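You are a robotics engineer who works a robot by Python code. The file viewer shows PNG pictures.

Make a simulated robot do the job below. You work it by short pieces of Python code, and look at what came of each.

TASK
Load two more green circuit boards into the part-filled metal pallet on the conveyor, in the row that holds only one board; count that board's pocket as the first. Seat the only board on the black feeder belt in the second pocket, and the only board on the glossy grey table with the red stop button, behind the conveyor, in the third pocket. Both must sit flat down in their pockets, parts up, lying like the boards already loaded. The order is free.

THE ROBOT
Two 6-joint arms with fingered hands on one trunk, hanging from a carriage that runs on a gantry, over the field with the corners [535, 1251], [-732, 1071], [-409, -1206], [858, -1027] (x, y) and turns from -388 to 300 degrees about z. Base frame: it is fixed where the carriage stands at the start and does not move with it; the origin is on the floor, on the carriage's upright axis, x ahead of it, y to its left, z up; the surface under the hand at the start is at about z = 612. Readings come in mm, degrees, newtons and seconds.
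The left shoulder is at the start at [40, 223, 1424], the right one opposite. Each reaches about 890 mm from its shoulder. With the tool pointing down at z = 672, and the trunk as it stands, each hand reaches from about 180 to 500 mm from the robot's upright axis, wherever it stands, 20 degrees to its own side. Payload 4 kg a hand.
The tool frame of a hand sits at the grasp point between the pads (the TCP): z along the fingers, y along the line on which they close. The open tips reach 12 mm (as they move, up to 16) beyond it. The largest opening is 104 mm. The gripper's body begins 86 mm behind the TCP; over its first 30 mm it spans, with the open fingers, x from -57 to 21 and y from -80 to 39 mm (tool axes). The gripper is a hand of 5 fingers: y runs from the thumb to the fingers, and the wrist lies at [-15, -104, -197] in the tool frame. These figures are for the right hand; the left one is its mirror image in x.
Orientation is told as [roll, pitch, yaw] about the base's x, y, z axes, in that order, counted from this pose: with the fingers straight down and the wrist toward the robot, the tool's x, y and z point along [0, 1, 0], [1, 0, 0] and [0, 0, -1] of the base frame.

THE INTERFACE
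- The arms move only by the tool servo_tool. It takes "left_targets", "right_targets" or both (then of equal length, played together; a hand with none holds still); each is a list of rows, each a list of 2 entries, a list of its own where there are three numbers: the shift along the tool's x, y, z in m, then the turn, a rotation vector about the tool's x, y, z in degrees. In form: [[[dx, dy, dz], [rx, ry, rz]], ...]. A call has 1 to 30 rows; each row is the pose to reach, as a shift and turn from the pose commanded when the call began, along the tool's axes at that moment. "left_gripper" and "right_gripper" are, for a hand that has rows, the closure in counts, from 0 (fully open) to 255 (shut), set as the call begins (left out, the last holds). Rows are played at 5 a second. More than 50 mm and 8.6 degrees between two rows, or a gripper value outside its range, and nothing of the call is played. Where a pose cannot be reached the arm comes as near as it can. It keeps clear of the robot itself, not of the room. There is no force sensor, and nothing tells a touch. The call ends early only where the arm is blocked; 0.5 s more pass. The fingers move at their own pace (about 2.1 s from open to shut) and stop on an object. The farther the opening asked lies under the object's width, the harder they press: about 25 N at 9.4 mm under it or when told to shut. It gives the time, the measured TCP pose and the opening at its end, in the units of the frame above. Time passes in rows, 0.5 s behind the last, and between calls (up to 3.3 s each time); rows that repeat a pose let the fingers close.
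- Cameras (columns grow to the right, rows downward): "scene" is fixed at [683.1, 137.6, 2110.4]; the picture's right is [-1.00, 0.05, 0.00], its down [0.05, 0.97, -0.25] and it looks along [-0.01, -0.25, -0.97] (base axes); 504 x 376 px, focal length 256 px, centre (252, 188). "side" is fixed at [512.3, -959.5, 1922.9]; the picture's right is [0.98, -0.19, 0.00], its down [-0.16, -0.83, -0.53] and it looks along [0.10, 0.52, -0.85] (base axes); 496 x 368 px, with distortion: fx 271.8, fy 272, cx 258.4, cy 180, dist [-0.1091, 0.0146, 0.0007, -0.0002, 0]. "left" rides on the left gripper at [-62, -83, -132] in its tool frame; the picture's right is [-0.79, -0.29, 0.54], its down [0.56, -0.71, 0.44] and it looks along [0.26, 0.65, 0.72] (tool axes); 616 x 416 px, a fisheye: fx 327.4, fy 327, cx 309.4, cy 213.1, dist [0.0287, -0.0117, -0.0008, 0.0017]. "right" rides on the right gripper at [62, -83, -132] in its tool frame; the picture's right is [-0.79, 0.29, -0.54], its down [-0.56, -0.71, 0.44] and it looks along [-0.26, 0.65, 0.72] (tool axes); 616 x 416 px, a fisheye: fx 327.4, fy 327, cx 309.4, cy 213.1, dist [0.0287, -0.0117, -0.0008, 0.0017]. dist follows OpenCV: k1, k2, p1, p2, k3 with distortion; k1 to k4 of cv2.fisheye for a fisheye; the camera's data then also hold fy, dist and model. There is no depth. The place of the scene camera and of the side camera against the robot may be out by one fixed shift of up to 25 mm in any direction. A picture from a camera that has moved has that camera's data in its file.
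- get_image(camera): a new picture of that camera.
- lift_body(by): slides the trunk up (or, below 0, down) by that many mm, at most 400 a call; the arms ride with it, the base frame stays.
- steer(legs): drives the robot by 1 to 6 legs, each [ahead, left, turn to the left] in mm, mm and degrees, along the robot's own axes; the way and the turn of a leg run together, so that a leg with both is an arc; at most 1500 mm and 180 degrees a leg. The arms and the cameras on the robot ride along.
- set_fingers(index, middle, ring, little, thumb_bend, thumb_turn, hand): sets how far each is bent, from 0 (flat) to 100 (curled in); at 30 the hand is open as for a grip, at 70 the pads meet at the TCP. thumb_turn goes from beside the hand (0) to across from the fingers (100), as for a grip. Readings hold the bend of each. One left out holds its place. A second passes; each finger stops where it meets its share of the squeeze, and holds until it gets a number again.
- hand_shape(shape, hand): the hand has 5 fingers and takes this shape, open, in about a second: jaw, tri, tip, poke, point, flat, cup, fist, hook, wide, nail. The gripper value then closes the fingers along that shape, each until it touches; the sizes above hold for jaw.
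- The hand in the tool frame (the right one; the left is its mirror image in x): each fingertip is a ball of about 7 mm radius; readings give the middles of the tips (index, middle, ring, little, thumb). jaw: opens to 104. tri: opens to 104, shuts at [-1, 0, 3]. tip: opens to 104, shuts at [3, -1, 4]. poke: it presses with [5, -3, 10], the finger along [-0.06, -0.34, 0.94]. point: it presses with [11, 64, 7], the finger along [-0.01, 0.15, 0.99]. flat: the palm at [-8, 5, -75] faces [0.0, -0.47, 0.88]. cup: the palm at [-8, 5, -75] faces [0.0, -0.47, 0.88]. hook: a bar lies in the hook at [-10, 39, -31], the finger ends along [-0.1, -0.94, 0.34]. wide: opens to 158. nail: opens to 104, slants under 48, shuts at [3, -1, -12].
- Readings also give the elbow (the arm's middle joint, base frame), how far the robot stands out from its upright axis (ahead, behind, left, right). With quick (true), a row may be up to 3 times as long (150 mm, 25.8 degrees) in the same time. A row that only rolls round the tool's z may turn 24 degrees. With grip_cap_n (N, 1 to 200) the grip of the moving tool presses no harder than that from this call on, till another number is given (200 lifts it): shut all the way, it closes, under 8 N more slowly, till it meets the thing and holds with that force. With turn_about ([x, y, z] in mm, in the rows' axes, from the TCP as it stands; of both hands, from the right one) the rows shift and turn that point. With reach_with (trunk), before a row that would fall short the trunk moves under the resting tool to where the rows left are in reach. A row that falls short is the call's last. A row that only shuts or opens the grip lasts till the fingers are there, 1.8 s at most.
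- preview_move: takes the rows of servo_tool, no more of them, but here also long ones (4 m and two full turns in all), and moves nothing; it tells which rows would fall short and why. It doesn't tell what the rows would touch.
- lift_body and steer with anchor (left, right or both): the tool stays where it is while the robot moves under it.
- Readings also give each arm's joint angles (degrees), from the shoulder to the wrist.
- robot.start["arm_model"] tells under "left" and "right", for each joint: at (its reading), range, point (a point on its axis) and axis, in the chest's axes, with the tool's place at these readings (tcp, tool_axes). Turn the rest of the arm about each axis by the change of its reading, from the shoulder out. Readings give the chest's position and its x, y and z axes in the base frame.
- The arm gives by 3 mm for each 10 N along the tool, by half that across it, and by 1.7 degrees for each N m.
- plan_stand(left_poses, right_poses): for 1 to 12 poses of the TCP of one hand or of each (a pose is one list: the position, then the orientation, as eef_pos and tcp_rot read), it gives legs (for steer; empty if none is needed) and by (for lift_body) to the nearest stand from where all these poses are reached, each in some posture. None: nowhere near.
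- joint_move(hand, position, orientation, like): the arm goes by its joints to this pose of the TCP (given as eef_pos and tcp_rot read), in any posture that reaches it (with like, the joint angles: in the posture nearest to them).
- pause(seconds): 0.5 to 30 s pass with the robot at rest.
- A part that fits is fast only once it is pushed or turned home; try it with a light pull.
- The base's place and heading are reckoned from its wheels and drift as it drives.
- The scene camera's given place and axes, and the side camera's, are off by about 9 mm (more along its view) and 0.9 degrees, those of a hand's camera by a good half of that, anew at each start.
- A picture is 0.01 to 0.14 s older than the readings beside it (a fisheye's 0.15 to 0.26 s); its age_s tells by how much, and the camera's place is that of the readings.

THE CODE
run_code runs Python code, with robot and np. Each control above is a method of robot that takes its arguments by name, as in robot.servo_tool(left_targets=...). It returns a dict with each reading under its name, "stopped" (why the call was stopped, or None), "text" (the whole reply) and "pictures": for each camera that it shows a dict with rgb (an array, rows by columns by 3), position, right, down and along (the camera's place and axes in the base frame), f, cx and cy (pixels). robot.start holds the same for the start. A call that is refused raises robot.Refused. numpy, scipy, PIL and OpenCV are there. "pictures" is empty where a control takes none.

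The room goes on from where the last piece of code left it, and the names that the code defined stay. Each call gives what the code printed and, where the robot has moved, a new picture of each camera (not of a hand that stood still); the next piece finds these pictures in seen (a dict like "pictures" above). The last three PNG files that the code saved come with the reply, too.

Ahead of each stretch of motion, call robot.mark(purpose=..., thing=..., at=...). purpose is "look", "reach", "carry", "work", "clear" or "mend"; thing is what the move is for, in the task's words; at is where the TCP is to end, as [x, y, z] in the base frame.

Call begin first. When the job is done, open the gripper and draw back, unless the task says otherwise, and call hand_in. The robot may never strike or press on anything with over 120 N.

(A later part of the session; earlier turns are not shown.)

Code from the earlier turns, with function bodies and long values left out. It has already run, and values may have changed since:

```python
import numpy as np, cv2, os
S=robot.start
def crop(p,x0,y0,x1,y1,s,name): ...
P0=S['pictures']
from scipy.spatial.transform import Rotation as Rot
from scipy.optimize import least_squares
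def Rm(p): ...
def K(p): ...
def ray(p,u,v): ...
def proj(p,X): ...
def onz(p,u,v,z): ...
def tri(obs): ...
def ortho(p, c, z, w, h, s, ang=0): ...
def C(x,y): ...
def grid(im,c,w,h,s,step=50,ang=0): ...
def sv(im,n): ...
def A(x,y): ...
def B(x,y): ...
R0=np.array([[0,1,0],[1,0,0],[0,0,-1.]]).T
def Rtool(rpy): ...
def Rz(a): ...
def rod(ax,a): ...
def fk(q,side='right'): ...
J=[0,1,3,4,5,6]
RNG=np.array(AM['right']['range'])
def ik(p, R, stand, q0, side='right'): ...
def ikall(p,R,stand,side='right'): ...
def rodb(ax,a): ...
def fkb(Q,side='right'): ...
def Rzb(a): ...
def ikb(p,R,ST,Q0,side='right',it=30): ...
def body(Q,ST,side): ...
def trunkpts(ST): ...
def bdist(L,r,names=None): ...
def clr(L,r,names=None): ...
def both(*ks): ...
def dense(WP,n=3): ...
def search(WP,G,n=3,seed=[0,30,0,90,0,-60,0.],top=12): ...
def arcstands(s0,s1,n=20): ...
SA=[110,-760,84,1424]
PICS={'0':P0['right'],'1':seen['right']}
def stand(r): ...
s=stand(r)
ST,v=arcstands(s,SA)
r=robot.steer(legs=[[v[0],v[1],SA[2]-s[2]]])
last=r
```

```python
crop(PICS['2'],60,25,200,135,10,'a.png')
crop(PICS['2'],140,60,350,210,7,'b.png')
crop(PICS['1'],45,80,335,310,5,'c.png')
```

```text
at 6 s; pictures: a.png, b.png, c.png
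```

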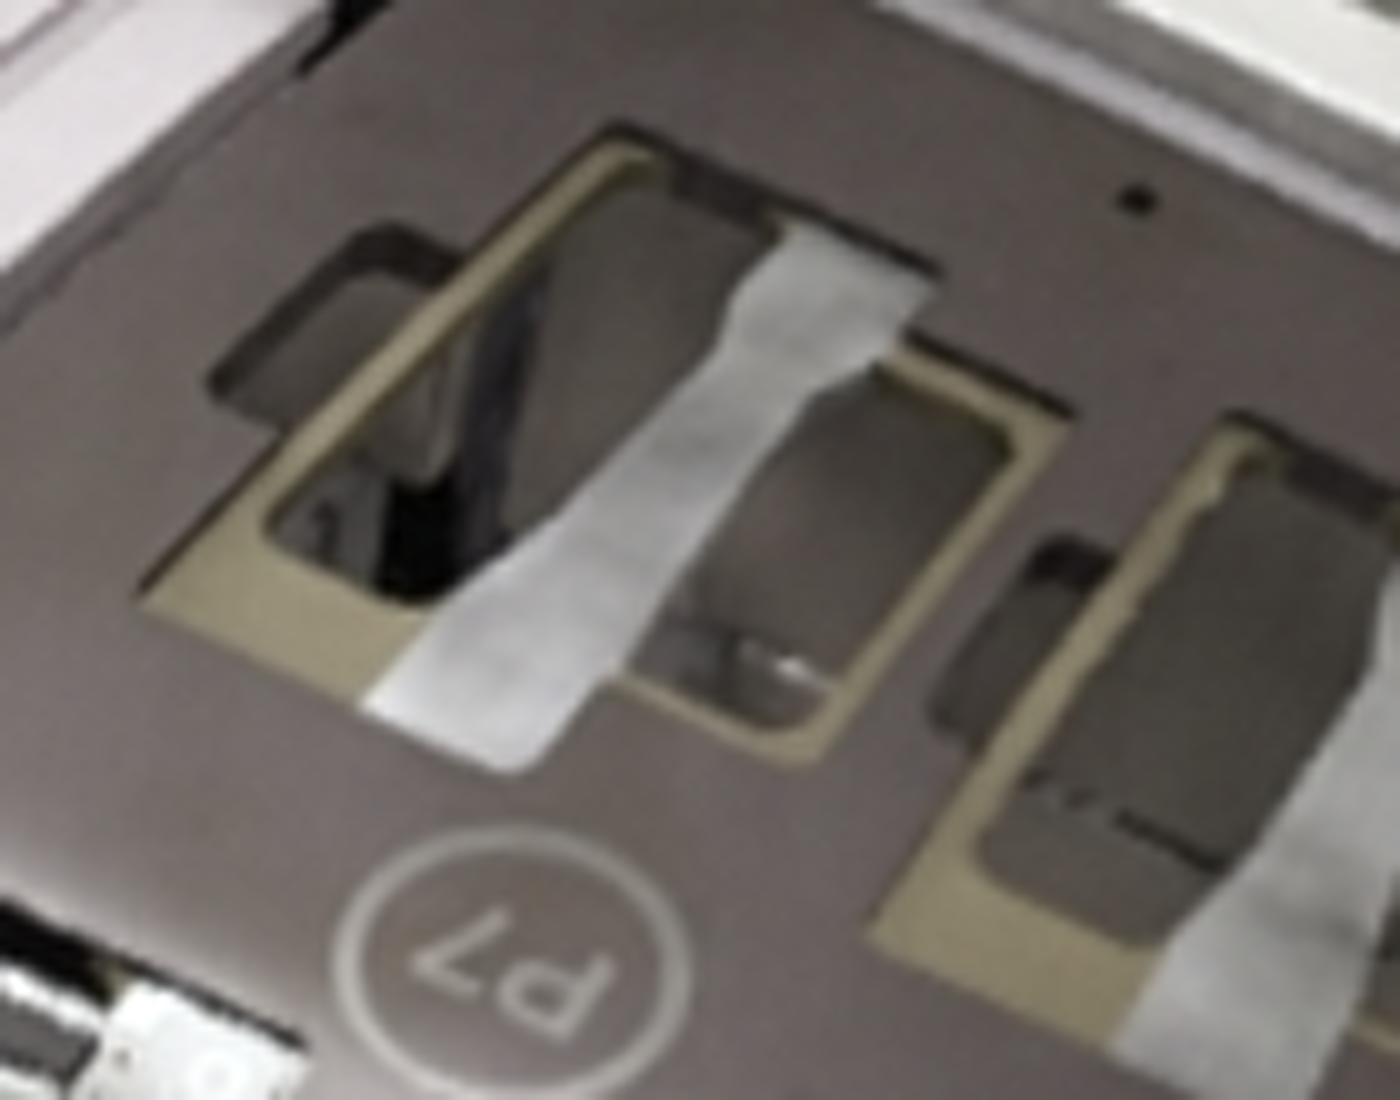

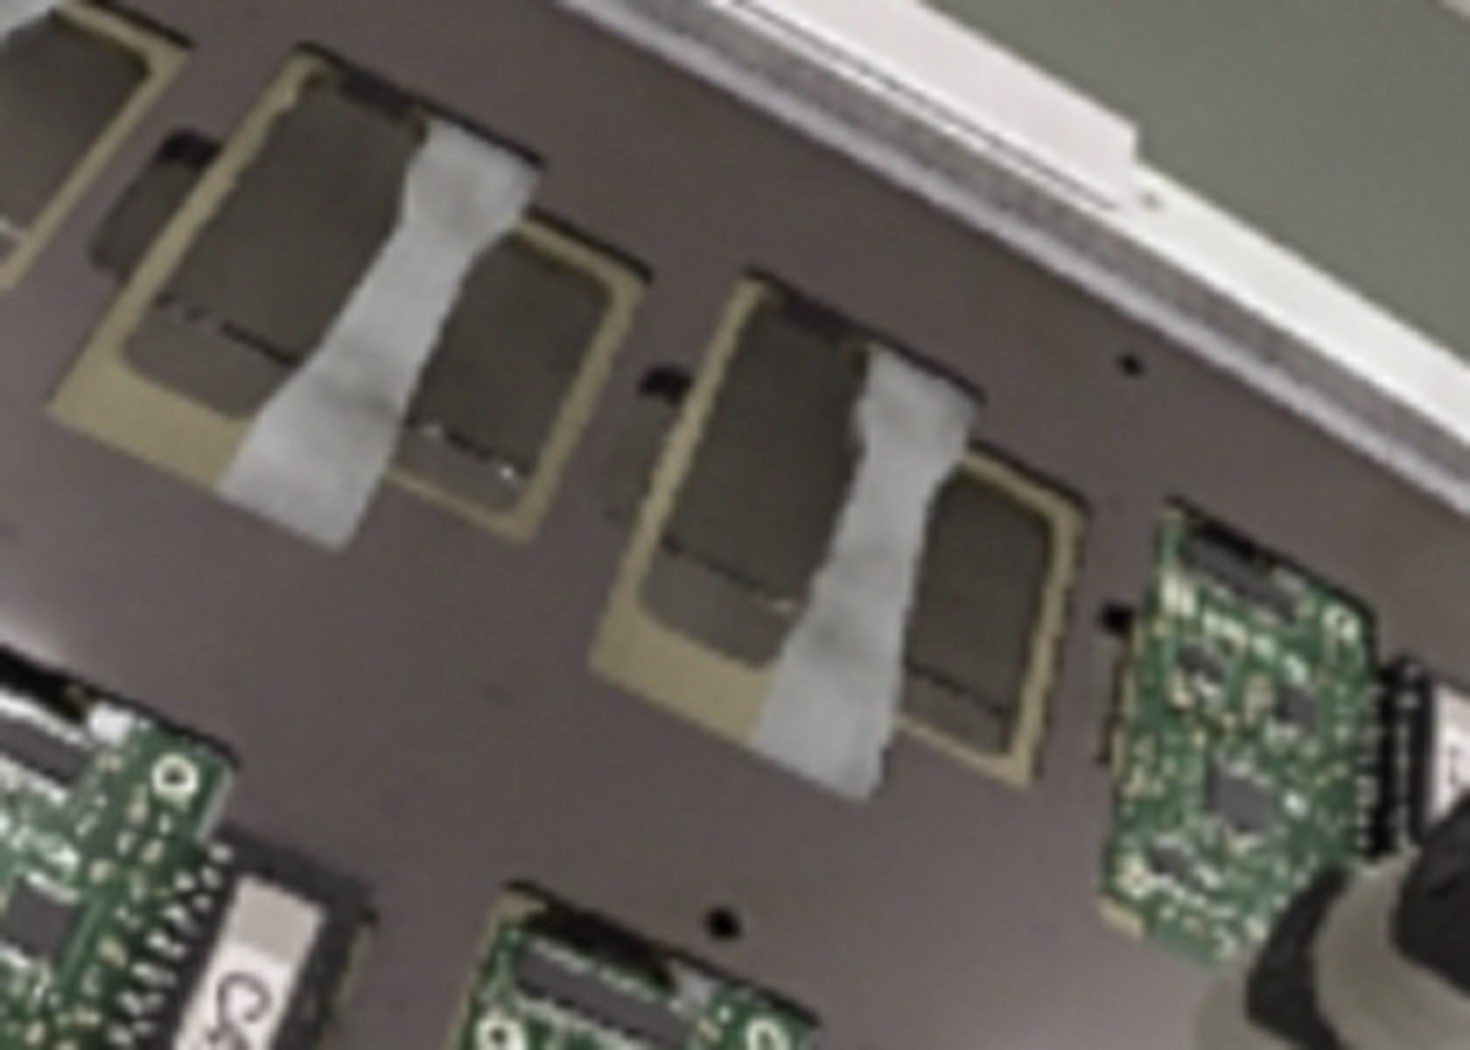

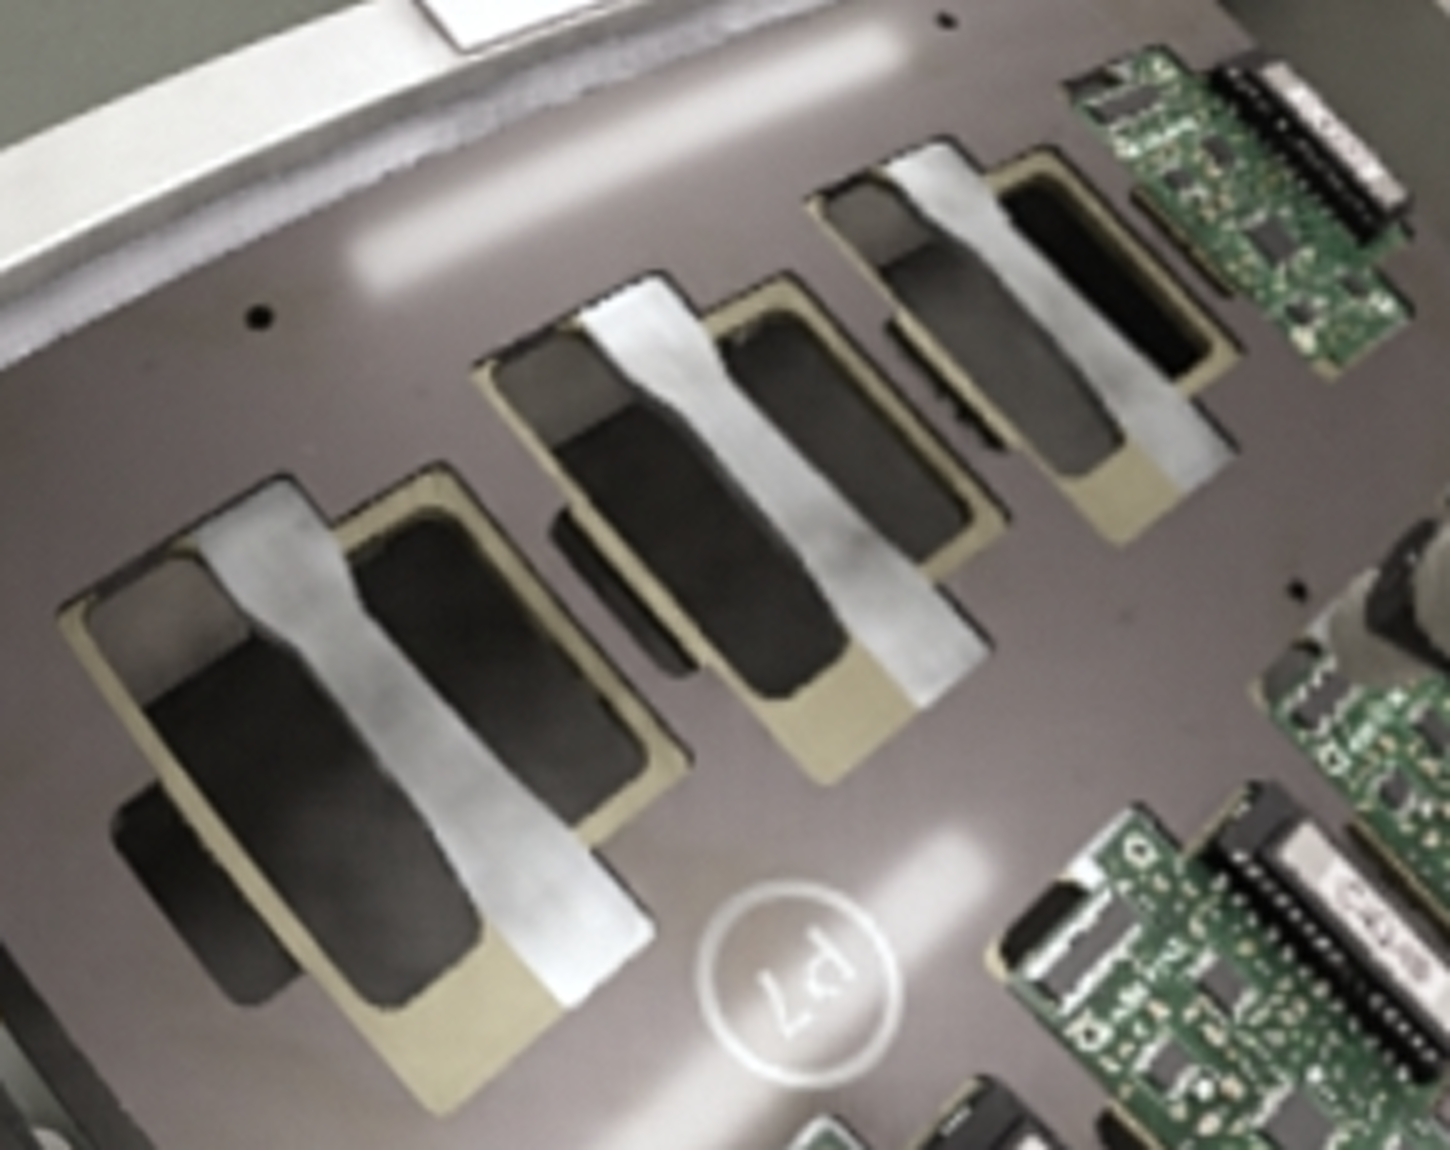

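```python
OBS=[]
def add(view,x0,y0,s,d):
    for ob,pts in d.items():
        for k,(x,y) in pts.items(): OBS.append((view,ob,k,x0+(x+.5)/s-.5,y0+(y+.5)/s-.5))
add('2',0,90,7,{'B4':dict(H1=(290,287),H2=(572,298),H4=(216,857),L1=(597,377),L2=(668,408),L3=(383,712),L4=(463,747)),
 'B3':dict(H1=(860,551),H2=(1154,566),H3=(626,1006),H4=(894,1165),L1=(1222,667),L2=(1303,697),L3=(1078,1020),L4=(1170,1055)),'F':dict(Hd=(168,1297),P7=(778,222))})
add('2',170,170,7,{'B2':dict(H1=(290,266),H2=(556,271),H3=(145,735),H4=(413,869),L1=(662,378),L2=(733,403),L3=(588,740),L4=(670,765)),
 'B1':dict(H3=(797,957),H4=(1023,1058),L1=(1192,602),L2=(1250,622),L3=(1168,935),L4=(1238,950)),'F':dict(Hc=(513,155))})
add('1',160,220,7,{'B4':dict(H1=(257,981),H2=(356,658),L1=(583,668),L2=(642,607),L3=(893,968),L4=(942,912)),
 'B3':dict(H1=(722,467),H2=(790,209),H3=(1075,828),H4=(1222,662),L1=(984,212),L2=(1026,170),L3=(1237,474),L4=(1268,433)),'F':dict(P7=(315,398))})
def cs(*a): return {'C%d'%(i+1):p for i,p in enumerate(a) if p}
add('2',60,25,10,{'P4':cs((614,116),(948,270),(1080,413),(806,774),(520,780),(132,597)),'F':dict(Ha=(1136,200))})
add('2',140,60,7,{'P3':cs((300,42),(548,160),(657,275),(527,546),(342,554),(44,410)),'P2':cs((750,265),(986,396),(1090,505),(1033,790),(868,803),(585,663)),'F':dict(Hb=(1130,363)),'A1':dict(H2=(1342,621),H3=(1135,880))})
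add('1',45,80,5,{'P4':cs((54,612),(286,470),(441,460),(695,766),(659,936),(441,1120)),'P3':cs((469,368),(658,266),(789,267),(1013,518),(997,650),(827,789)),'P2':cs((803,200),(948,133),(1050,143),(1246,351),(1241,451),(1120,549)),'F':dict(Ha=(259,318),Hb=(946,20),Hc=(1298,590))})
add('0',100,150,6,{'P4':cs((108,940),(256,615),(420,507),(864,720),(927,918),(843,1243)),'P3':cs((381,372),(510,135),(642,68),(1013,268),(1066,432),(998,683)),'F':dict(Ha=(104,432))})
add('0',190,50,8,{'P2':cs((92,758),(227,534),(367,483),(783,728),(840,892),(770,1140)),'F':dict(Hb=(124,324),Hc=(1003,1087)),'A1':dict(H1=(468,443),H2=(450,272),H3=(832,666),H4=(897,552),L1=(605,233),L2=(628,205),L3=(866,395),L4=(880,366))})
add('0',270,190,7,{'B3':dict(H2=(310,405)),'B4':dict(H2=(197,972))})
# pocket frame: origin at the middle of the pocket's straight long side, x toward the connector
PAR={}  # name:(init,prior sigma)
def par(n,v,s): PAR[n]=(np.array(v,float),np.ones(len(v))*np.array(s,float))
par('he',[0]*6,[3,3,3,.4,.4,.4])
par('pal',[425,-310,848,8],1e3);par('pitch',[91,0,-150],1e3)
par('pk',[52,50,76,40,-34],1e3)  # half length, main width, full width, tab y+, tab y-
for k,v in dict(H1=(4,28),H2=(42,45),H3=(4,-42),H4=(42,-45),L1=(58,30),L2=(68,30),L3=(58,-25),L4=(68,-25)).items(): par(k,v,1e3)
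par('hz',[-1,12],1e3)
for k,v in dict(Ha=(-120,95),Hb=(80,95),Hc=(40,-85),Hd=(-120,-260),P7=(-120,-75)).items(): par(k,v,1e3)
SLOT={'A1':(1,0),'P2':(0,0),'P3':(-1,0),'P4':(-2,0),'B1':(1,1),'B2':(0,1),'B3':(-1,1),'B4':(-2,1),'A2':(0,0),'A3':(-1,0)}
for b in ('A1','B1','B2','B3','B4'): par(b,[0,0,0],[.4,.4,.3])
VIEWG={'0':'g0','1':'g1','2':None}
par('g0',[0,0,0],[10,10,1]);par('g1',[0,0,0],[10,10,1])
for v in '012': par('v'+v,[0]*6,[.4,.4,.4,.08,.08,.08])
def camfix(p,he,dv=None,g=None):
    q=dict(p);R=Rm(p).T;t=np.array(p['position'],float)
    t=t+R@he[:3];R=R@Rot.from_rotvec(np.radians(he[3:])).as_matrix()
    if dv is not None: t=t+dv[:3];R=Rot.from_rotvec(np.radians(dv[3:])).as_matrix()@R
    if g is not None:
        c=np.array([450,-400,0.]);t=Rz(g[2])@(t-c)+c+[g[0],g[1],0];R=Rz(g[2])@R
    q['position']=t;q['right'],q['down'],q['along']=R.T
    return q
def bpt(V,k): return np.r_[V[k],V['hz'][0] if k[0]=='H' else V['hz'][1]]
def cpt(V,k):
    h,w,W,a,b=V['pk'];return np.array({'C1':(0,h,0),'C2':(w,h,0),'C3':(W,a,0),'C4':(W,b,0),'C5':(w,-h,0),'C6':(0,-h,0)}[k])
def slotoff(V,ob): i,j=SLOT[ob];return np.array([i*V['pitch'][0]+j*V['pitch'][1],j*V['pitch'][2],0])
def wpt(V,ob,k):
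    if ob in FREE:
        b=V[ob];return Rz(b[3])@bpt(V,k)+b[:3]
    if ob=='F': l=np.r_[V[k],0]
    elif ob[0]=='P': l=cpt(V,k)+slotoff(V,ob)
    else:
        b=V[ob];c=np.array([35,0,0]);l=Rz(b[2])@(bpt(V,k)-c)+c+[b[0],b[1],0]+slotoff(V,ob)
    return Rz(V['pal'][3])@l+V['pal'][:3]
FREE=set()
V=None
def cam(v,V_=None):
    V_=V_ or V;return camfix(PICS[v],V_['he'],V_.get('v'+v),V_[VIEWG[v]] if VIEWG.get(v) else None)
def solve(show=True):
    global V,COV,IDX
    names=list(PAR);x0=np.concatenate([(V[n] if V and n in V else PAR[n][0]) for n in names]);xp=np.concatenate([PAR[n][0] for n in names]);sg=np.concatenate([PAR[n][1] for n in names])
    IDX={};i=0
    for n in names: IDX[n]=slice(i,i+len(PAR[n][0]));i+=len(PAR[n][0])
    views=sorted({o[0] for o in OBS});byv={v:[o for o in OBS if o[0]==v] for v in views};keys={(o[1],o[2]) for o in OBS}
    def res(x):
        W={n:x[IDX[n]] for n in names};PT={k:wpt(W,*k) for k in keys};out=[]
        for v in views:
            out.append((proj(cam(v,W),[PT[o[1],o[2]] for o in byv[v]])-np.array([o[3:] for o in byv[v]])).ravel()/.35)
        return np.concatenate(out+[(x-xp)/sg])
    r=least_squares(res,x0,loss='soft_l1',f_scale=2,x_scale='jac',max_nfev=30)
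    V={n:r.x[IDX[n]] for n in names};COV=np.linalg.inv(r.jac.T@r.jac);sdv=np.sqrt(np.diag(COV))
    e=r.fun[:2*len(OBS)].reshape(-1,2)*.35;oo=[o for v in views for o in byv[v]]
    print('rms',np.sqrt((e**2).mean()).round(2),[(o[:3],x.round(1)) for o,x in zip(oo,e) if np.abs(x).max()>1])
    with np.printoptions(precision=2):
        for n in names:
            if show is True or n in show: print(n,V[n],'+-',sdv[IDX[n]])
solve()
```

```text
rms 0.32 [(('1', 'B4', 'L4'), array([ 0.2, -1.4])), (('1', 'P4', 'C5'), array([ 0.2, -1.4]))]
he [-0.78 -2.62  0.31  0.32  0.14 -0.4 ] +- [2.87 3.28 2.99 0.24 0.2  0.31]
pal [ 427.38 -309.48  846.86    8.5 ] +- [3.34 6.15 7.16 0.44]
pitch [  93.09   -0.05 -150.33] +- [2.21 0.58 3.6 ]
pk [ 54.01  50.63  76.96  39.81 -35.32] +- [1.28 1.21 1.83 0.96 0.86]
H1 [ 6.11 29.51] +- [0.6  0.86]
H2 [43.46 47.03] +- [1.18 1.22]
H3 [  6.   -41.49] +- [0.58 1.1 ]
H4 [ 43.54 -46.43] +- [1.18 1.21]
L1 [58.19 27.86] +- [1.5  0.83]
L2 [69.36 27.89] +- [1.74 0.84]
L3 [ 58.28 -26.48] +- [1.5  0.81]
L4 [ 69.57 -26.45] +- [1.75 0.81]
hz [-1.24 12.68] +- [0.24 0.4 ]
Ha [-121.96   85.53] +- [2.9  2.04]
Hb [79.8  85.53] +- [1.93 2.06]
Hc [ 32.4  -87.77] +- [0.83 2.1 ]
Hd [-123.09 -246.34] +- [2.95 5.84]
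P7 [-123.11  -77.02] +- [2.93 1.84]
A1 [ 0.04  0.01 -0.01] +- [0.4  0.4  0.22]
B1 [-0.19 -0.11  0.09] +- [0.29 0.27 0.22]
B2 [ 0.1  -0.06  0.03] +- [0.24 0.24 0.19]
B3 [-0.01  0.08 -0.05] +- [0.23 0.23 0.18]
B4 [ 0.07  0.06 -0.06] +- [0.26 0.25 0.19]
g0 [ 1.4  -3.72 -0.  ] +- [6.21 6.89 0.14]
g1 [ 3.8  -0.55  0.07] +- [5.27 4.6  0.13]
v0 [ 0.02 -0.07 -0.06 -0.01 -0.05 -0.01] +- [0.4  0.4  0.34 0.07 0.07 0.08]
v1 [ 0.08 -0.06 -0.32 -0.09  0.05 -0.01] +- [0.4  0.4  0.35 0.08 0.07 0.08]
v2 [0.25 0.03 0.43 0.08 0.05 0.05] +- [0.43 0.4  0.39 0.07 0.08 0.09]
at 6 s; pictures: none, as the robot has not moved
```

```python
from scipy.interpolate import PchipInterpolator
from scipy.spatial.transform import Slerp
def pose(r): return np.array(r['right_eef_pos'],float),Rtool(r['right_tcp_rot'])
def rpy(R): return Rot.from_matrix(R@R0.T).as_euler('xyz',degrees=True)
def path(p0,R0_,wps,step=40,astep=7.5,ease=True):
    # wps: list of (pos, rpy); smooth curve through them, eased at both ends
    a0=rpy(R0_);X=[np.r_[p0,a0]]
    for p,a in wps:
        a=np.array([0,0,a] if np.isscalar(a) else a,float);a[2]+=360*np.round((X[-1][5]-a[2])/360);X.append(np.r_[p,a])
    X=np.array(X);d=np.maximum(np.linalg.norm(np.diff(X[:,:3],axis=0),axis=1)/step,np.linalg.norm(np.diff(X[:,3:],axis=0),axis=1)/astep)+1e-6
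    f=PchipInterpolator(np.r_[0,np.cumsum(d)],X);Y=f(np.linspace(0,d.sum(),600))
    s=np.r_[0,np.cumsum(np.maximum(np.linalg.norm(np.diff(Y[:,:3],axis=0),axis=1)/step,np.linalg.norm(np.diff(Y[:,3:],axis=0),axis=1)/astep)+1e-9)]
    n=int(np.ceil(s[-1]+(1.2 if ease else 0)));w=np.ones(n)
    if ease and n>=3: w[0]=.6;w[-1]=.4;w[-2]=.8
    u=np.cumsum(w)/w.sum()*s[-1]
    Z=np.array([np.interp(u,s,Y[:,k]) for k in range(6)]).T
    return [(z[:3],Rtool(z[3:])) for z in Z]
def rows(p0,R0_,poses): return [[(R0_.T@(p-p0)/1000).tolist(),Rot.from_matrix(R0_.T@R).as_rotvec(degrees=True).tolist()] for p,R in poses]
def check(poses,r,st=None,q=None,verbose=True):
    st=(stand(r) if st is None else np.array(st,float))[None];q=np.array([r['right_joint angles'] if q is None else q],float)
    for p,R in poses:
        q,e=ikb(p,R,st,q,it=16);L,rr=body(q,st,'right')
        if verbose: print(p.round(),rpy(R).round(),q[0,J].round(),'err %.1f'%e[0],'arm %.0f hand %.0f'%(clr(L[:,:-4],rr[:-4])[0],clr(L[:,-4:],rr[-4:])[0]))
    return q[0]
def brief(r):
    for k in ('stopped','clock','right_eef_pos','right_tcp_rot','right_width','right_fingertips','right_bend','right_joint angles','chest position'): print(k,r.get(k))
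    t=r['text'].split('\n');print([x for x in t if x.split(':')[0] not in S and not x.startswith('left')])
p0,Rr=pose(last)
PS=path(p0,Rr,[([590,-518,1060],62),([770,-500,1108],28),([965,-487,1100],7)])
check(PS,last)
print(robot.preview_move(right_targets=rows(p0,Rr,PS))['text'])
```

```text
[ 519. -526.  999.] [ 0.  0. 81.] [-60.  63. 135. -11. -41.  75.] err 32.9 arm 167 hand 112
[ 546. -523. 1028.] [ 0.  0. 73.] [-66.  79. 136. -22. -46. 103.] err 63.9 arm 188 hand 123
[ 575. -520. 1052.] [ 0.  0. 66.] [-58.  74. 142.   5. -47.  82.] err 133.4 arm 200 hand 145
[ 607. -516. 1068.] [ 0.  0. 58.] [-59.  83. 143.   7. -50.  96.] err 155.3 arm 205 hand 145
[ 642. -512. 1082.] [ 0.  0. 51.] [-51.  83. 144.  24. -58.  93.] err 186.9 arm 208 hand 134
[ 680. -508. 1094.] [ 0.  0. 43.] [-44.  82. 142.  34. -68.  95.] err 193.2 arm 204 hand 103
[ 718. -505. 1103.] [ 0.  0. 36.] [-41.  87. 138.  42. -72. 102.] err 194.5 arm 193 hand 71
[ 758. -501. 1108.] [ 0.  0. 30.] [-37.  89. 133.  50. -72. 104.] err 200.5 arm 183 hand 45
[ 798. -498. 1108.] [ 0.  0. 24.] [-36.  92. 126.  53. -68. 105.] err 200.5 arm 168 hand 21
[ 838. -495. 1108.] [ 0.  0. 19.] [-36.  94. 118.  55. -63. 104.] err 192.9 arm 156 hand 15
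[ 878. -492. 1107.] [ 0.  0. 15.] [-36.  95. 109.  56. -59. 102.] err 173.4 arm 155 hand 20
[ 917. -490. 1105.] [ 0.  0. 11.] [-29.  91.  98.  55. -60.  94.] err 146.6 arm 179 hand 51
[ 949. -488. 1102.] [0. 0. 8.] [-28.  90.  86.  54. -56.  89.] err 95.0 arm 182 hand 62
[ 965. -487. 1100.] [0. 0. 7.] [ -4.  71.  74.  40. -69.  70.] err 34.8 arm 170 hand 51
right hand would fall short: row 1, 2, 3, 4, 5, 6, 7, 8, 9, 10, 11, 12, 13, 14 (row 1: the arm can't take that pose from this posture; short by 17.0 mm and 3.0 degrees; the last pose is in reach with the trunk moved by 50.0 mm; with reach_with the robot looks for a place from which the rows are in reach)
right fingertips at the last pose, as now bent (base frame): [[1021.0, -468.0, 1097.0], [1025.0, -489.0, 1096.0], [1028.0, -510.0, 1100.0], [1027.0, -534.0, 1118.0], [907.0, -493.0, 1098.0]]
at 6 s; pictures: scene, side
```

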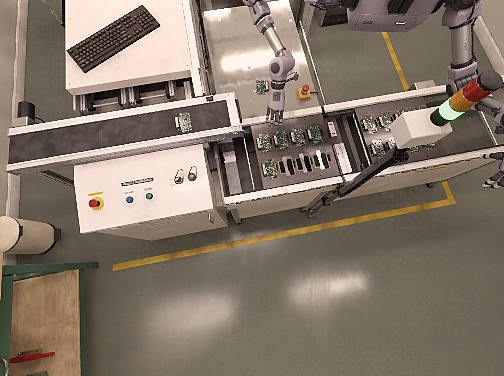

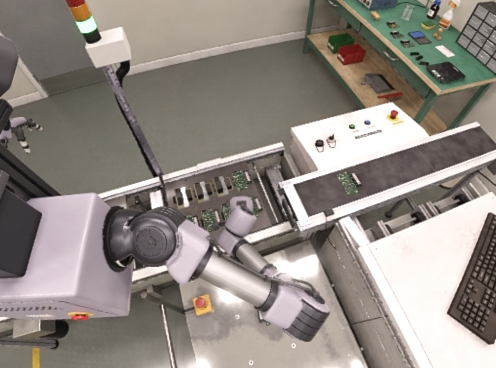

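```python
def feas(p,yaw,st,seed=[0,40,0,90,0,-60,60.]):
    p=np.atleast_2d(np.array(p,float));n=len(p);STs=np.tile(st,(n,1)).astype(float)
    q,e=ikb(p,Rtool([0,0,yaw]),STs,np.tile(seed,(n,1)),it=50)
    mar=np.minimum(q[:,J]-RNG[J,0],RNG[J,1]-q[:,J]).min(1)
    return np.where(e<1.5,mar,-1),q
s=stand(last)
xs=np.arange(500,1001,50)
for cz in (1424,1470,1510):
    st=s.copy();st[3]=cz;print('chest',cz,'p2',feas([[490,-300,858],[490,-300,900],[490,-300,960]],8.5,st)[0],'belt',feas([[992,-484,1015],[980,-484,1060],[965,-484,1100]],7,st)[0])
    for yaw in (8,):
      for y in (-330,-380,-430,-480,-530):
        print('  yaw',yaw,'y',y,feas([[x,y,1075] for x in xs],yaw,st)[0].round())
```

```text
chest 1424 p2 [18.1 17.5 16.7] belt [51.7 55.5 -1. ]
  yaw 8 y -330 [ 8.  7.  7.  9. 13. 19. 25. 32. 40. 29. -1.]
  yaw 8 y -380 [ 7.  4.  4.  6. 11. 17. 24. 31. 37. 45. -1.]
  yaw 8 y -430 [ 6.  1.  1.  5. 14. 27. 38. 41. 42. 45. 43.]
  yaw 8 y -480 [ 5. -1.  0. -1. -1. -1. -1. -1. -1. -1. 54.]
  yaw 8 y -530 [ 3. -1. -1. -1. -1. -1. -1. -1. -1. -1. -1.]
chest 1470 p2 [18.7 18.1 17.3] belt [39.2 57.  53.8]
  yaw 8 y -330 [14. 13. 14. 16. 20. 25. 31. 38. 47. -1. -1.]
  yaw 8 y -380 [13. 11. 11. 13. 18. 23. 30. 36. 43. 43. -1.]
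  yaw 8 y -430 [13.  9.  9. 12. 19. 26. 34. 40. 45. 50. 31.]
  yaw 8 y -480 [13.  9.  9. 15. 22. -1. -1. -1. -1. 55. 50.]
  yaw 8 y -530 [ 9.  9.  9. -1. -1. -1. -1. -1. -1. -1. 50.]
chest 1510 p2 [19.3 18.7 17.9] belt [12.4 47.8 57. ]
  yaw 8 y -330 [18. 19. 20. 22. 26. 31. 37. 45. 38. -1. -1.]
  yaw 8 y -380 [18. 17. 18. 20. 24. 29. 35. 42. 49. 32. -1.]
  yaw 8 y -430 [18. 16. 16. 19. 24. 30. 37. 43. 49. 51. -1.]
  yaw 8 y -480 [18. 16. 16. 20. 28. 35. 36. 40. 50. 58. 39.]
  yaw 8 y -530 [15. 15. 16. 18. -1. -1. -1. -1. -1. 38. 53.]
at 6 s; pictures: none, as the robot has not moved
```

```python
robot.mark(purpose='reach',thing='board on the black feeder belt',at=[965,-484,1095])
r=robot.lift_body(by=60)
r=robot.hand_shape(shape='tri',hand='right');last=r;brief(r)
p0,Rr=pose(last)
PS=path(p0,Rr,[([590,-440,1070],55),([780,-415,1100],22),([965,-484,1095],7)])
check(PS,last)
print(robot.preview_move(right_targets=rows(p0,Rr,PS))['text'])
```

```text
stopped None
clock 7.9
right_eef_pos [505.2, -527.7, 1040.3]
right_tcp_rot [0.0, 0.0, 85.0]
right_width 103.7
right_fingertips [[11.0, 58.1, 2.6], [-10.0, 59.3, 3.7], [-26.3, -7.1, -51.0], [-42.3, -10.6, -55.7], [-0.1, -59.4, 1.6]]
right_bend [30.0, 30.0, 92.0, 92.0, 30.0, 98.0]
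right_joint angles [-55.3, 52.2, 0.0, 134.3, -2.6, -42.9, 54.1]
chest position [120.7, -759.5, 1483.6]
[]
[ 513. -512. 1045.] [ 0.  0. 81.] [-50.  48. 135.   1. -49.  51.] err 0.0 arm 198 hand 114
[ 530. -486. 1052.] [ 0.  0. 74.] [-42.  45. 134.   4. -57.  51.] err 0.0 arm 199 hand 100
[ 550. -464. 1059.] [ 0.  0. 66.] [-35.  44. 132.   5. -63.  54.] err 0.0 arm 198 hand 85
[ 574. -447. 1066.] [ 0.  0. 59.] [-31.  45. 129.   6. -68.  58.] err 0.0 arm 195 hand 72
[ 601. -437. 1073.] [ 0.  0. 52.] [-28.  48. 127.   8. -71.  65.] err 0.0 arm 192 hand 61
[ 634. -430. 1080.] [ 0.  0. 45.] [-27.  54. 124.  11. -72.  74.] err 0.0 arm 188 hand 55
[ 670. -423. 1088.] [ 0.  0. 38.] [-26.  59. 120.  15. -73.  81.] err 0.0 arm 184 hand 58
[ 707. -419. 1094.] [ 0.  0. 32.] [-25.  64. 115.  19. -72.  86.] err 0.0 arm 182 hand 64
[ 745. -416. 1098.] [ 0.  0. 26.] [-22.  66. 110.  22. -72.  88.] err 0.0 arm 182 hand 68
[ 783. -415. 1100.] [ 0.  0. 22.] [-18.  65. 104.  24. -72.  86.] err 0.0 arm 182 hand 70
[ 820. -419. 1100.] [ 0.  0. 18.] [-15.  65.  97.  26. -71.  84.] err 0.0 arm 182 hand 70
[ 857. -429. 1100.] [ 0.  0. 14.] [-13.  66.  91.  28. -69.  83.] err 0.0 arm 182 hand 70
[ 892. -443. 1099.] [ 0.  0. 11.] [-12.  67.  84.  30. -66.  82.] err 0.0 arm 181 hand 69
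[ 926. -460. 1098.] [0. 0. 9.] [-11.  68.  78.  32. -63.  79.] err 0.0 arm 180 hand 68
[ 952. -476. 1096.] [0. 0. 7.] [ -9.  67.  72.  34. -60.  76.] err 0.0 arm 178 hand 66
[ 965. -484. 1095.] [0. 0. 7.] [ -8.  67.  69.  35. -59.  73.] err 0.0 arm 177 hand 65
every row is in reach
right fingertips at the last pose, as now bent (base frame): [[1021.0, -465.0, 1092.0], [1025.0, -486.0, 1091.0], [961.0, -510.0, 1146.0], [960.0, -526.0, 1151.0], [906.0, -490.0, 1093.0]]
at 8 s; pictures: scene, right, left, side
```

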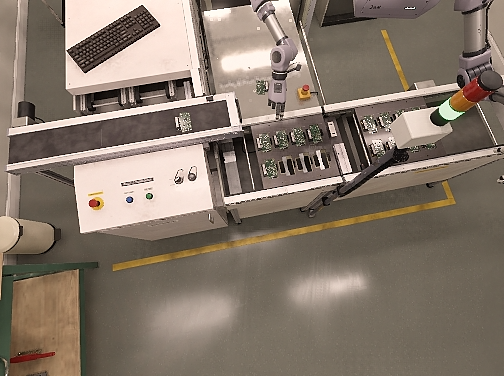

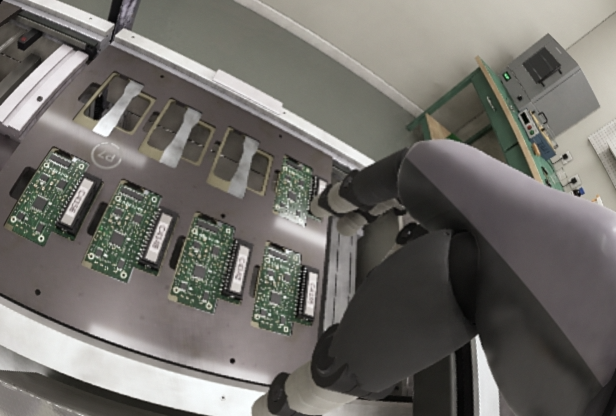

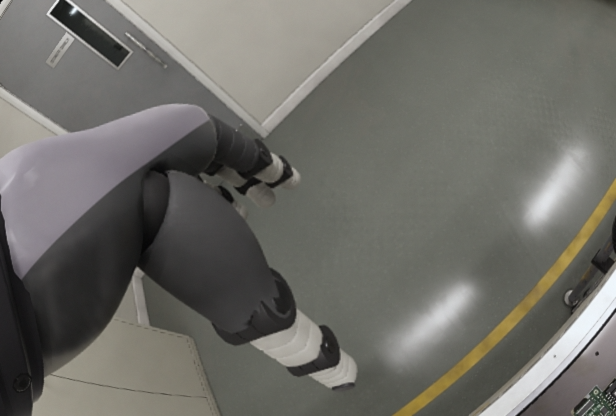

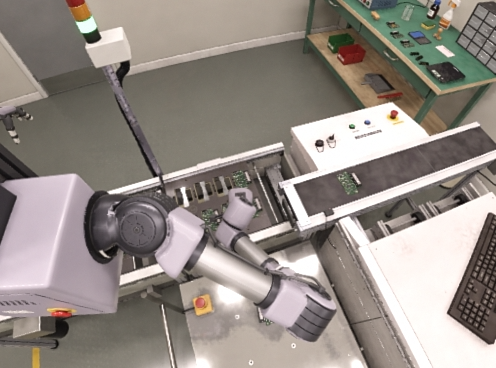

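```python
PICS['3']=seen['right']
r=robot.servo_tool(right_targets=rows(p0,Rr,PS),right_gripper=140);last=r;brief(r)
```

```text
stopped None
clock 11.6
right_eef_pos [966.3, -482.4, 1094.2]
right_tcp_rot [0.1, 0.1, 7.2]
right_width 45.9
right_fingertips [[7.8, 30.9, 3.8], [-10.6, 30.1, 4.3], [-25.9, -6.6, -54.9], [-41.6, -10.2, -61.9], [0.6, -30.4, 3.5]]
right_bend [52.0, 52.0, 95.0, 96.0, 53.0, 100.0]
right_joint angles [-7.5, 67.0, 0.0, 68.8, 34.6, -58.6, 72.6]
chest position [120.6, -759.4, 1483.6]
["right joints allow a turn about the tool's z of: [50.0, -30.0]"]
at 12 s; pictures: scene, right, side
```

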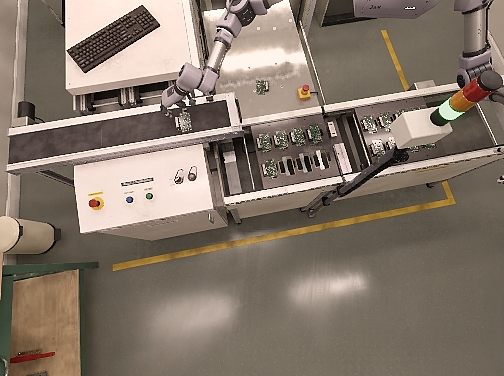

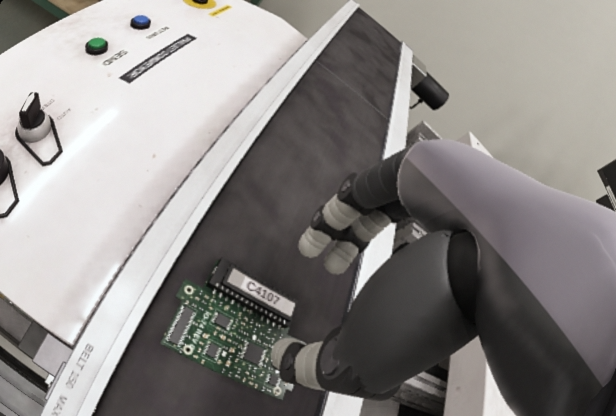

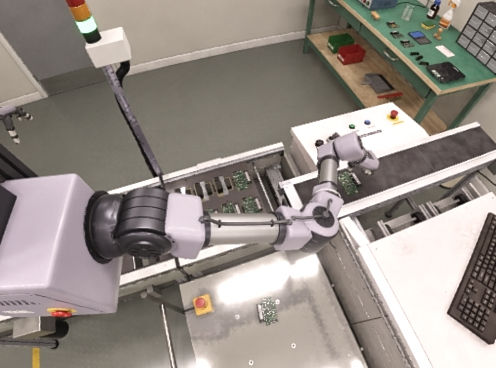

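```python
PICS['4']=seen['right'];RD={'4':last}
def tips(r):
    p,R=pose(r);return (np.array(r['right_fingertips'])@R.T+p)[[0,1,4]]
def cropm(p,x0,y0,x1,y1,s,name,pts=(),circ=()):
    im=cv2.resize(p['rgb'][y0:y1,x0:x1],None,fx=s,fy=s,interpolation=cv2.INTER_CUBIC)
    f=lambda u:(int(round((u[0]-x0+.5)*s-.5)),int(round((u[1]-y0+.5)*s-.5)))
    for u in pts: cv2.drawMarker(im,f(u),(255,0,0),cv2.MARKER_CROSS,9,1)
    for u,rad in circ: cv2.circle(im,f(u),int(rad*s),(0,255,255),1)
    if name: sv(im,name)
    return im
c4=camfix(PICS['4'],V['he']);tp=tips(last)
cropm(PICS['4'],150,210,370,410,6,'a.png',circ=[(proj(c4,t)[0],7*327/np.linalg.norm(t-c4['position'])) for t in tp])
c3=camfix(PICS['3'],V['he'])
keys=[(b,k) for b in ('A1','B1','B2','B3','B4') for k in ('H1','H2','H3','H4','L1','L2','L3','L4')]+[(b,'C%d'%i) for b in ('P2','P3','P4') for i in range(1,7)]+[('F',k) for k in ('Ha','Hb','Hc','Hd','P7')]
cropm(PICS['3'],0,50,350,380,4,'b.png',pts=proj(c3,[wpt(V,*k) for k in keys]))
```

```text
at 12 s; pictures: a.png, b.png
```

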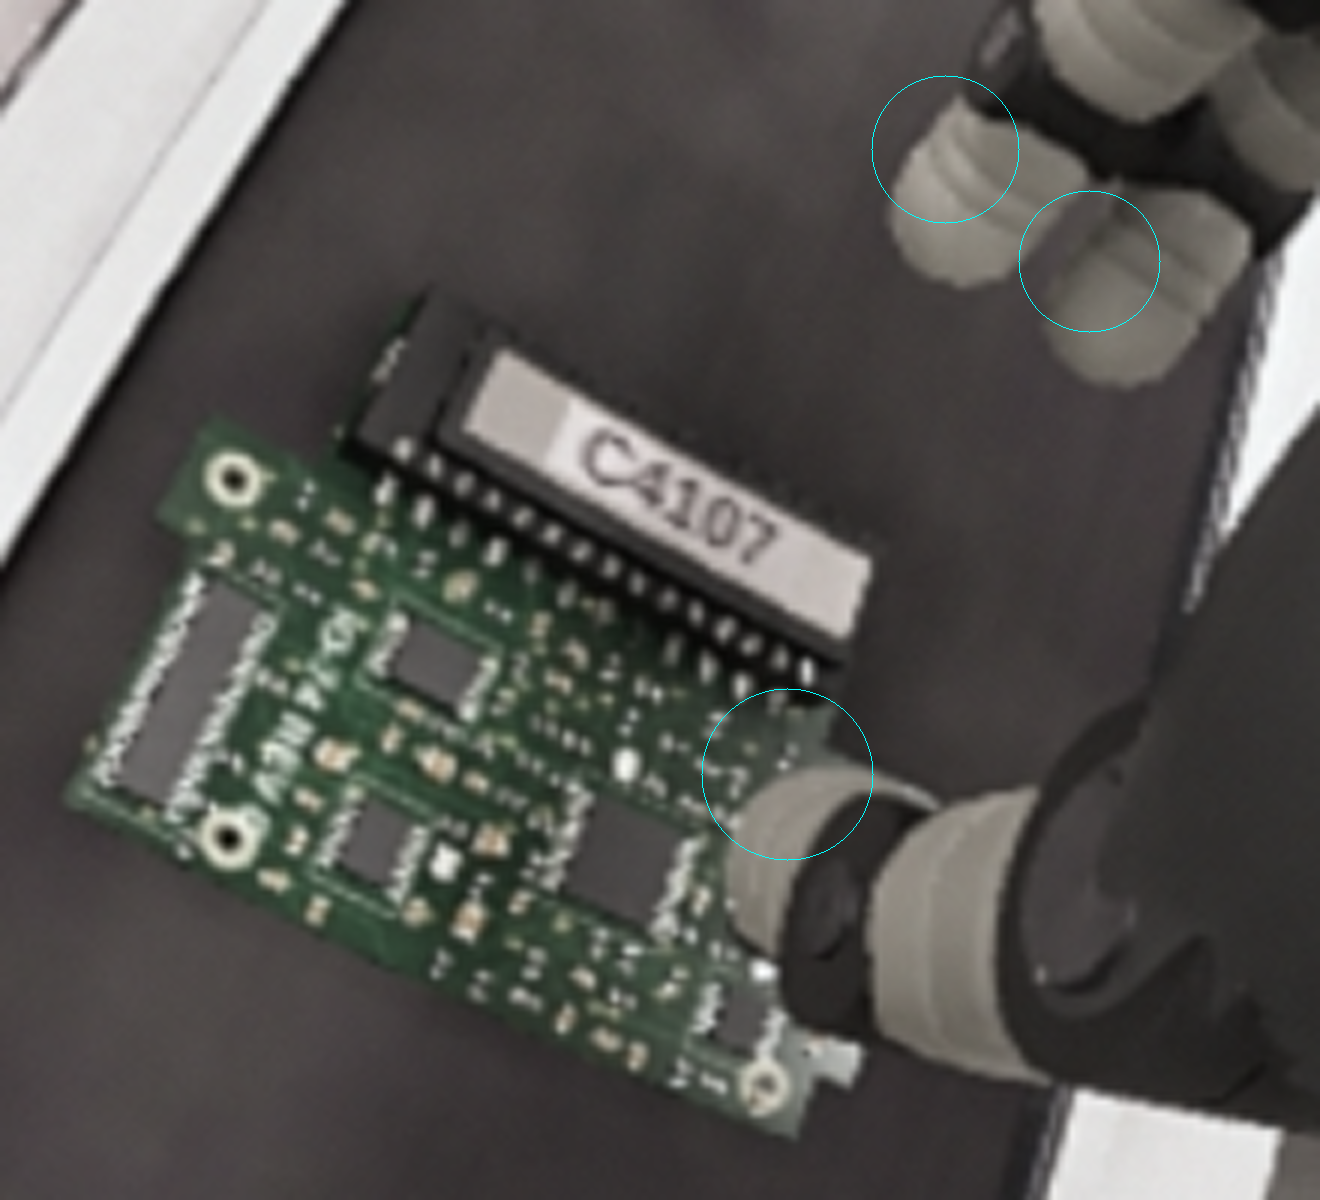

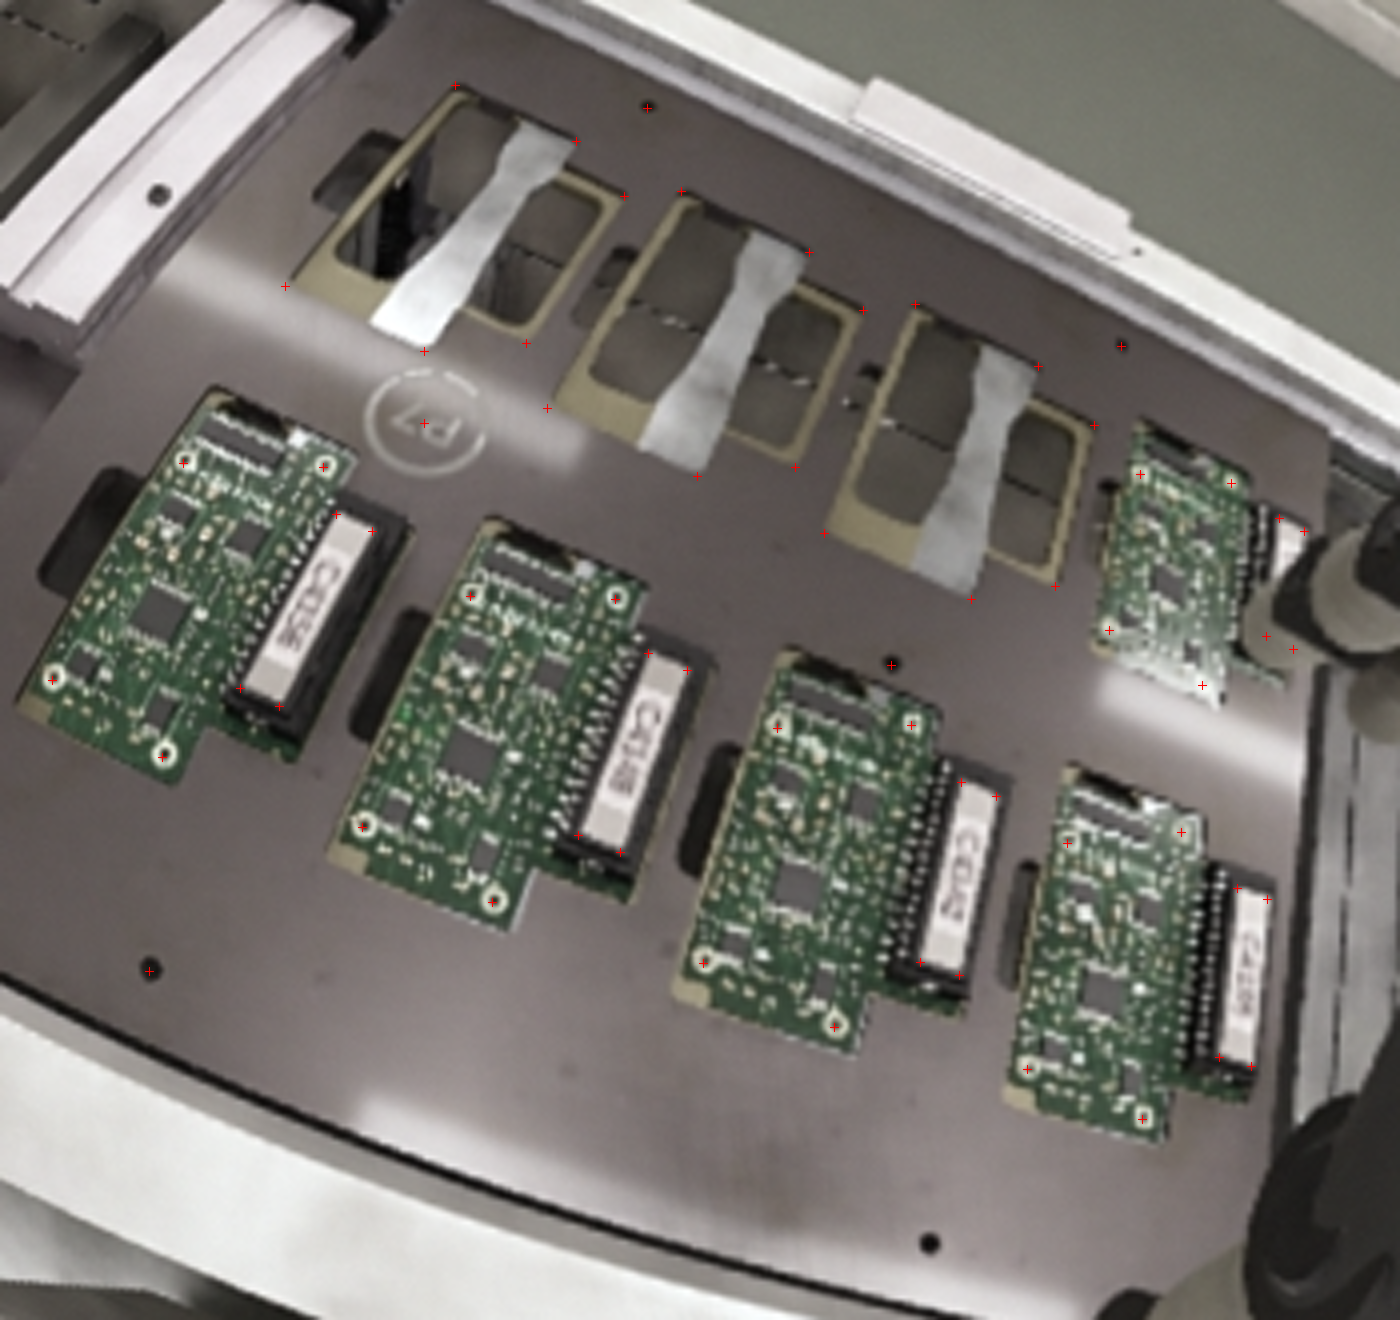

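```python
add('4',150,210,6,{'X':dict(H1=(228,838),H2=(234,478),H3=(765,1086),L1=(462,427),L2=(502,348),L3=(846,638),L4=(873,560))})
FREE.add('X');par('X',[930,-490,1005,7],1e3);par('v4',[0]*6,[.5,.5,.5,.1,.1,.1]);par('v3',[0]*6,[.4,.4,.4,.08,.08,.08])
def blob(p,uv,rad,dark=True,ringr=None):
    # subpixel centre of a small dark spot near uv
    g=p['rgb'].astype(np.float32).mean(2);s=8;w=int(rad*2+4);x0,y0=int(round(uv[0]))-w,int(round(uv[1]))-w
    if x0<0 or y0<0 or x0+2*w+1>616 or y0+2*w+1>416: return None
    im=cv2.resize(g[y0:y0+2*w+1,x0:x0+2*w+1],None,fx=s,fy=s,interpolation=cv2.INTER_CUBIC)
    d=cv2.GaussianBlur(im,(0,0),rad*s*.6)-cv2.GaussianBlur(im,(0,0),rad*s*1.2)
    yy,xx=np.mgrid[:d.shape[0],:d.shape[1]];U=x0+(xx+.5)/s-.5;Vv=y0+(yy+.5)/s-.5
    d[np.hypot(U-uv[0],Vv-uv[1])>2]=1e9;i=np.unravel_index(d.argmin(),d.shape);return U[i],Vv[i],d[i]
add('3',0,50,4,{'F':dict(Ha=(648,106),Hb=(1121,345),Hc=(892,664),Hd=(151,969),P7=(425,420)),
 'B4':dict(H1=(184,460),H2=(325,466),H3=(53,678),H4=(164,755)),'B3':dict(H1=(471,594),H2=(616,597),H3=(364,825),H4=(493,901)),
 'B2':dict(H2=(912,722),H3=(704,960),H4=(835,1025)),'B1':dict(H3=(1028,1067),H4=(1143,1117)),'A1':dict(H2=(1231,483))})
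for i,o in enumerate(OBS):
    if o[2][0]=='H':
        b=blob(PICS[o[0]],o[3:],2.5 if o[1]=='F' else 1.2)
        if b and b[2]<-4 and np.hypot(b[0]-o[3],b[1]-o[4])<.8: OBS[i]=o[:3]+(b[0],b[1])
c0=camfix(PICS['3'],V['he']);rd3={'right_eef_pos':[505.2,-527.7,1040.3],'right_tcp_rot':[0,0,85.0],'right_fingertips':S['right_fingertips']};RD['3']=rd3
a=cropm(PICS['4'],285,215,365,285,9,None);b=cropm(PICS['4'],255,320,335,390,9,None)
c=cropm(PICS['3'],295,175,375,245,9,None);d=cropm(PICS['3'],240,346,320,416,9,None)
sv(np.vstack([np.hstack([a,b]),np.hstack([c,d])]),'a.png')
solve()
```

```text
rms 0.3 [(('1', 'B4', 'L4'), array([ 0.2, -1.4])), (('1', 'P4', 'C5'), array([ 0.3, -1.4]))]
he [-0.43 -0.85  0.17  0.14  0.29 -0.17] +- [2.81 2.83 2.88 0.22 0.18 0.29]
pal [ 430.4  -308.59  844.56    8.13] +- [3.21 3.67 4.14 0.41]
pitch [  93.74   -0.06 -151.3 ] +- [0.94 0.57 1.61]
pk [ 54.38  50.95  77.46  40.08 -35.56] +- [0.56 0.54 0.79 0.44 0.4 ]
H1 [ 5.98 29.79] +- [0.56 0.58]
H2 [43.71 47.24] +- [0.71 0.68]
H3 [  6.19 -41.75] +- [0.55 0.64]
H4 [ 43.87 -46.75] +- [0.71 0.68]
L1 [58.54 28.04] +- [0.81 0.57]
L2 [69.85 27.98] +- [0.89 0.58]
L3 [ 58.69 -26.62] +- [0.8  0.57]
L4 [ 70.06 -26.62] +- [0.89 0.58]
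hz [-1.34 12.69] +- [0.22 0.28]
Ha [-122.76   86.19] +- [1.25 0.91]
Hb [80.25 86.07] +- [0.87 0.93]
Hc [ 32.34 -88.49] +- [0.42 0.93]
Hd [-123.9  -247.87] +- [1.27 2.49]
P7 [-124.09  -77.52] +- [1.26 0.83]
A1 [ 0.   -0.   -0.03] +- [0.4  0.4  0.22]
B1 [-0.08 -0.1   0.19] +- [0.28 0.26 0.22]
B2 [ 0.01 -0.05  0.02] +- [0.23 0.23 0.18]
B3 [ 0.03  0.07 -0.06] +- [0.22 0.22 0.17]
B4 [ 0.04  0.08 -0.12] +- [0.26 0.24 0.18]
g0 [ 4.05 -0.27 -0.05] +- [4.57 4.63 0.12]
g1 [5.22 2.23 0.  ] +- [3.53 3.4  0.11]
v0 [ 0.01 -0.   -0.04 -0.   -0.04  0.  ] +- [0.4  0.4  0.34 0.07 0.06 0.08]
v1 [ 0.01  0.   -0.38 -0.06  0.06  0.  ] +- [0.4  0.4  0.35 0.07 0.07 0.08]
v2 [0.09 0.21 0.37 0.09 0.02 0.02] +- [0.35 0.35 0.36 0.06 0.06 0.06]
X [ 921.37 -496.75 1006.78    8.94] +- [2.88 2.91 3.82 0.47]
v4 [ 0.  0. -0. -0. -0.  0.] +- [0.5 0.5 0.5 0.1 0.1 0.1]
v3 [-0.11 -0.21  0.05 -0.03 -0.   -0.02] +- [0.35 0.35 0.39 0.06 0.06 0.06]
at 12 s; pictures: a.png
```

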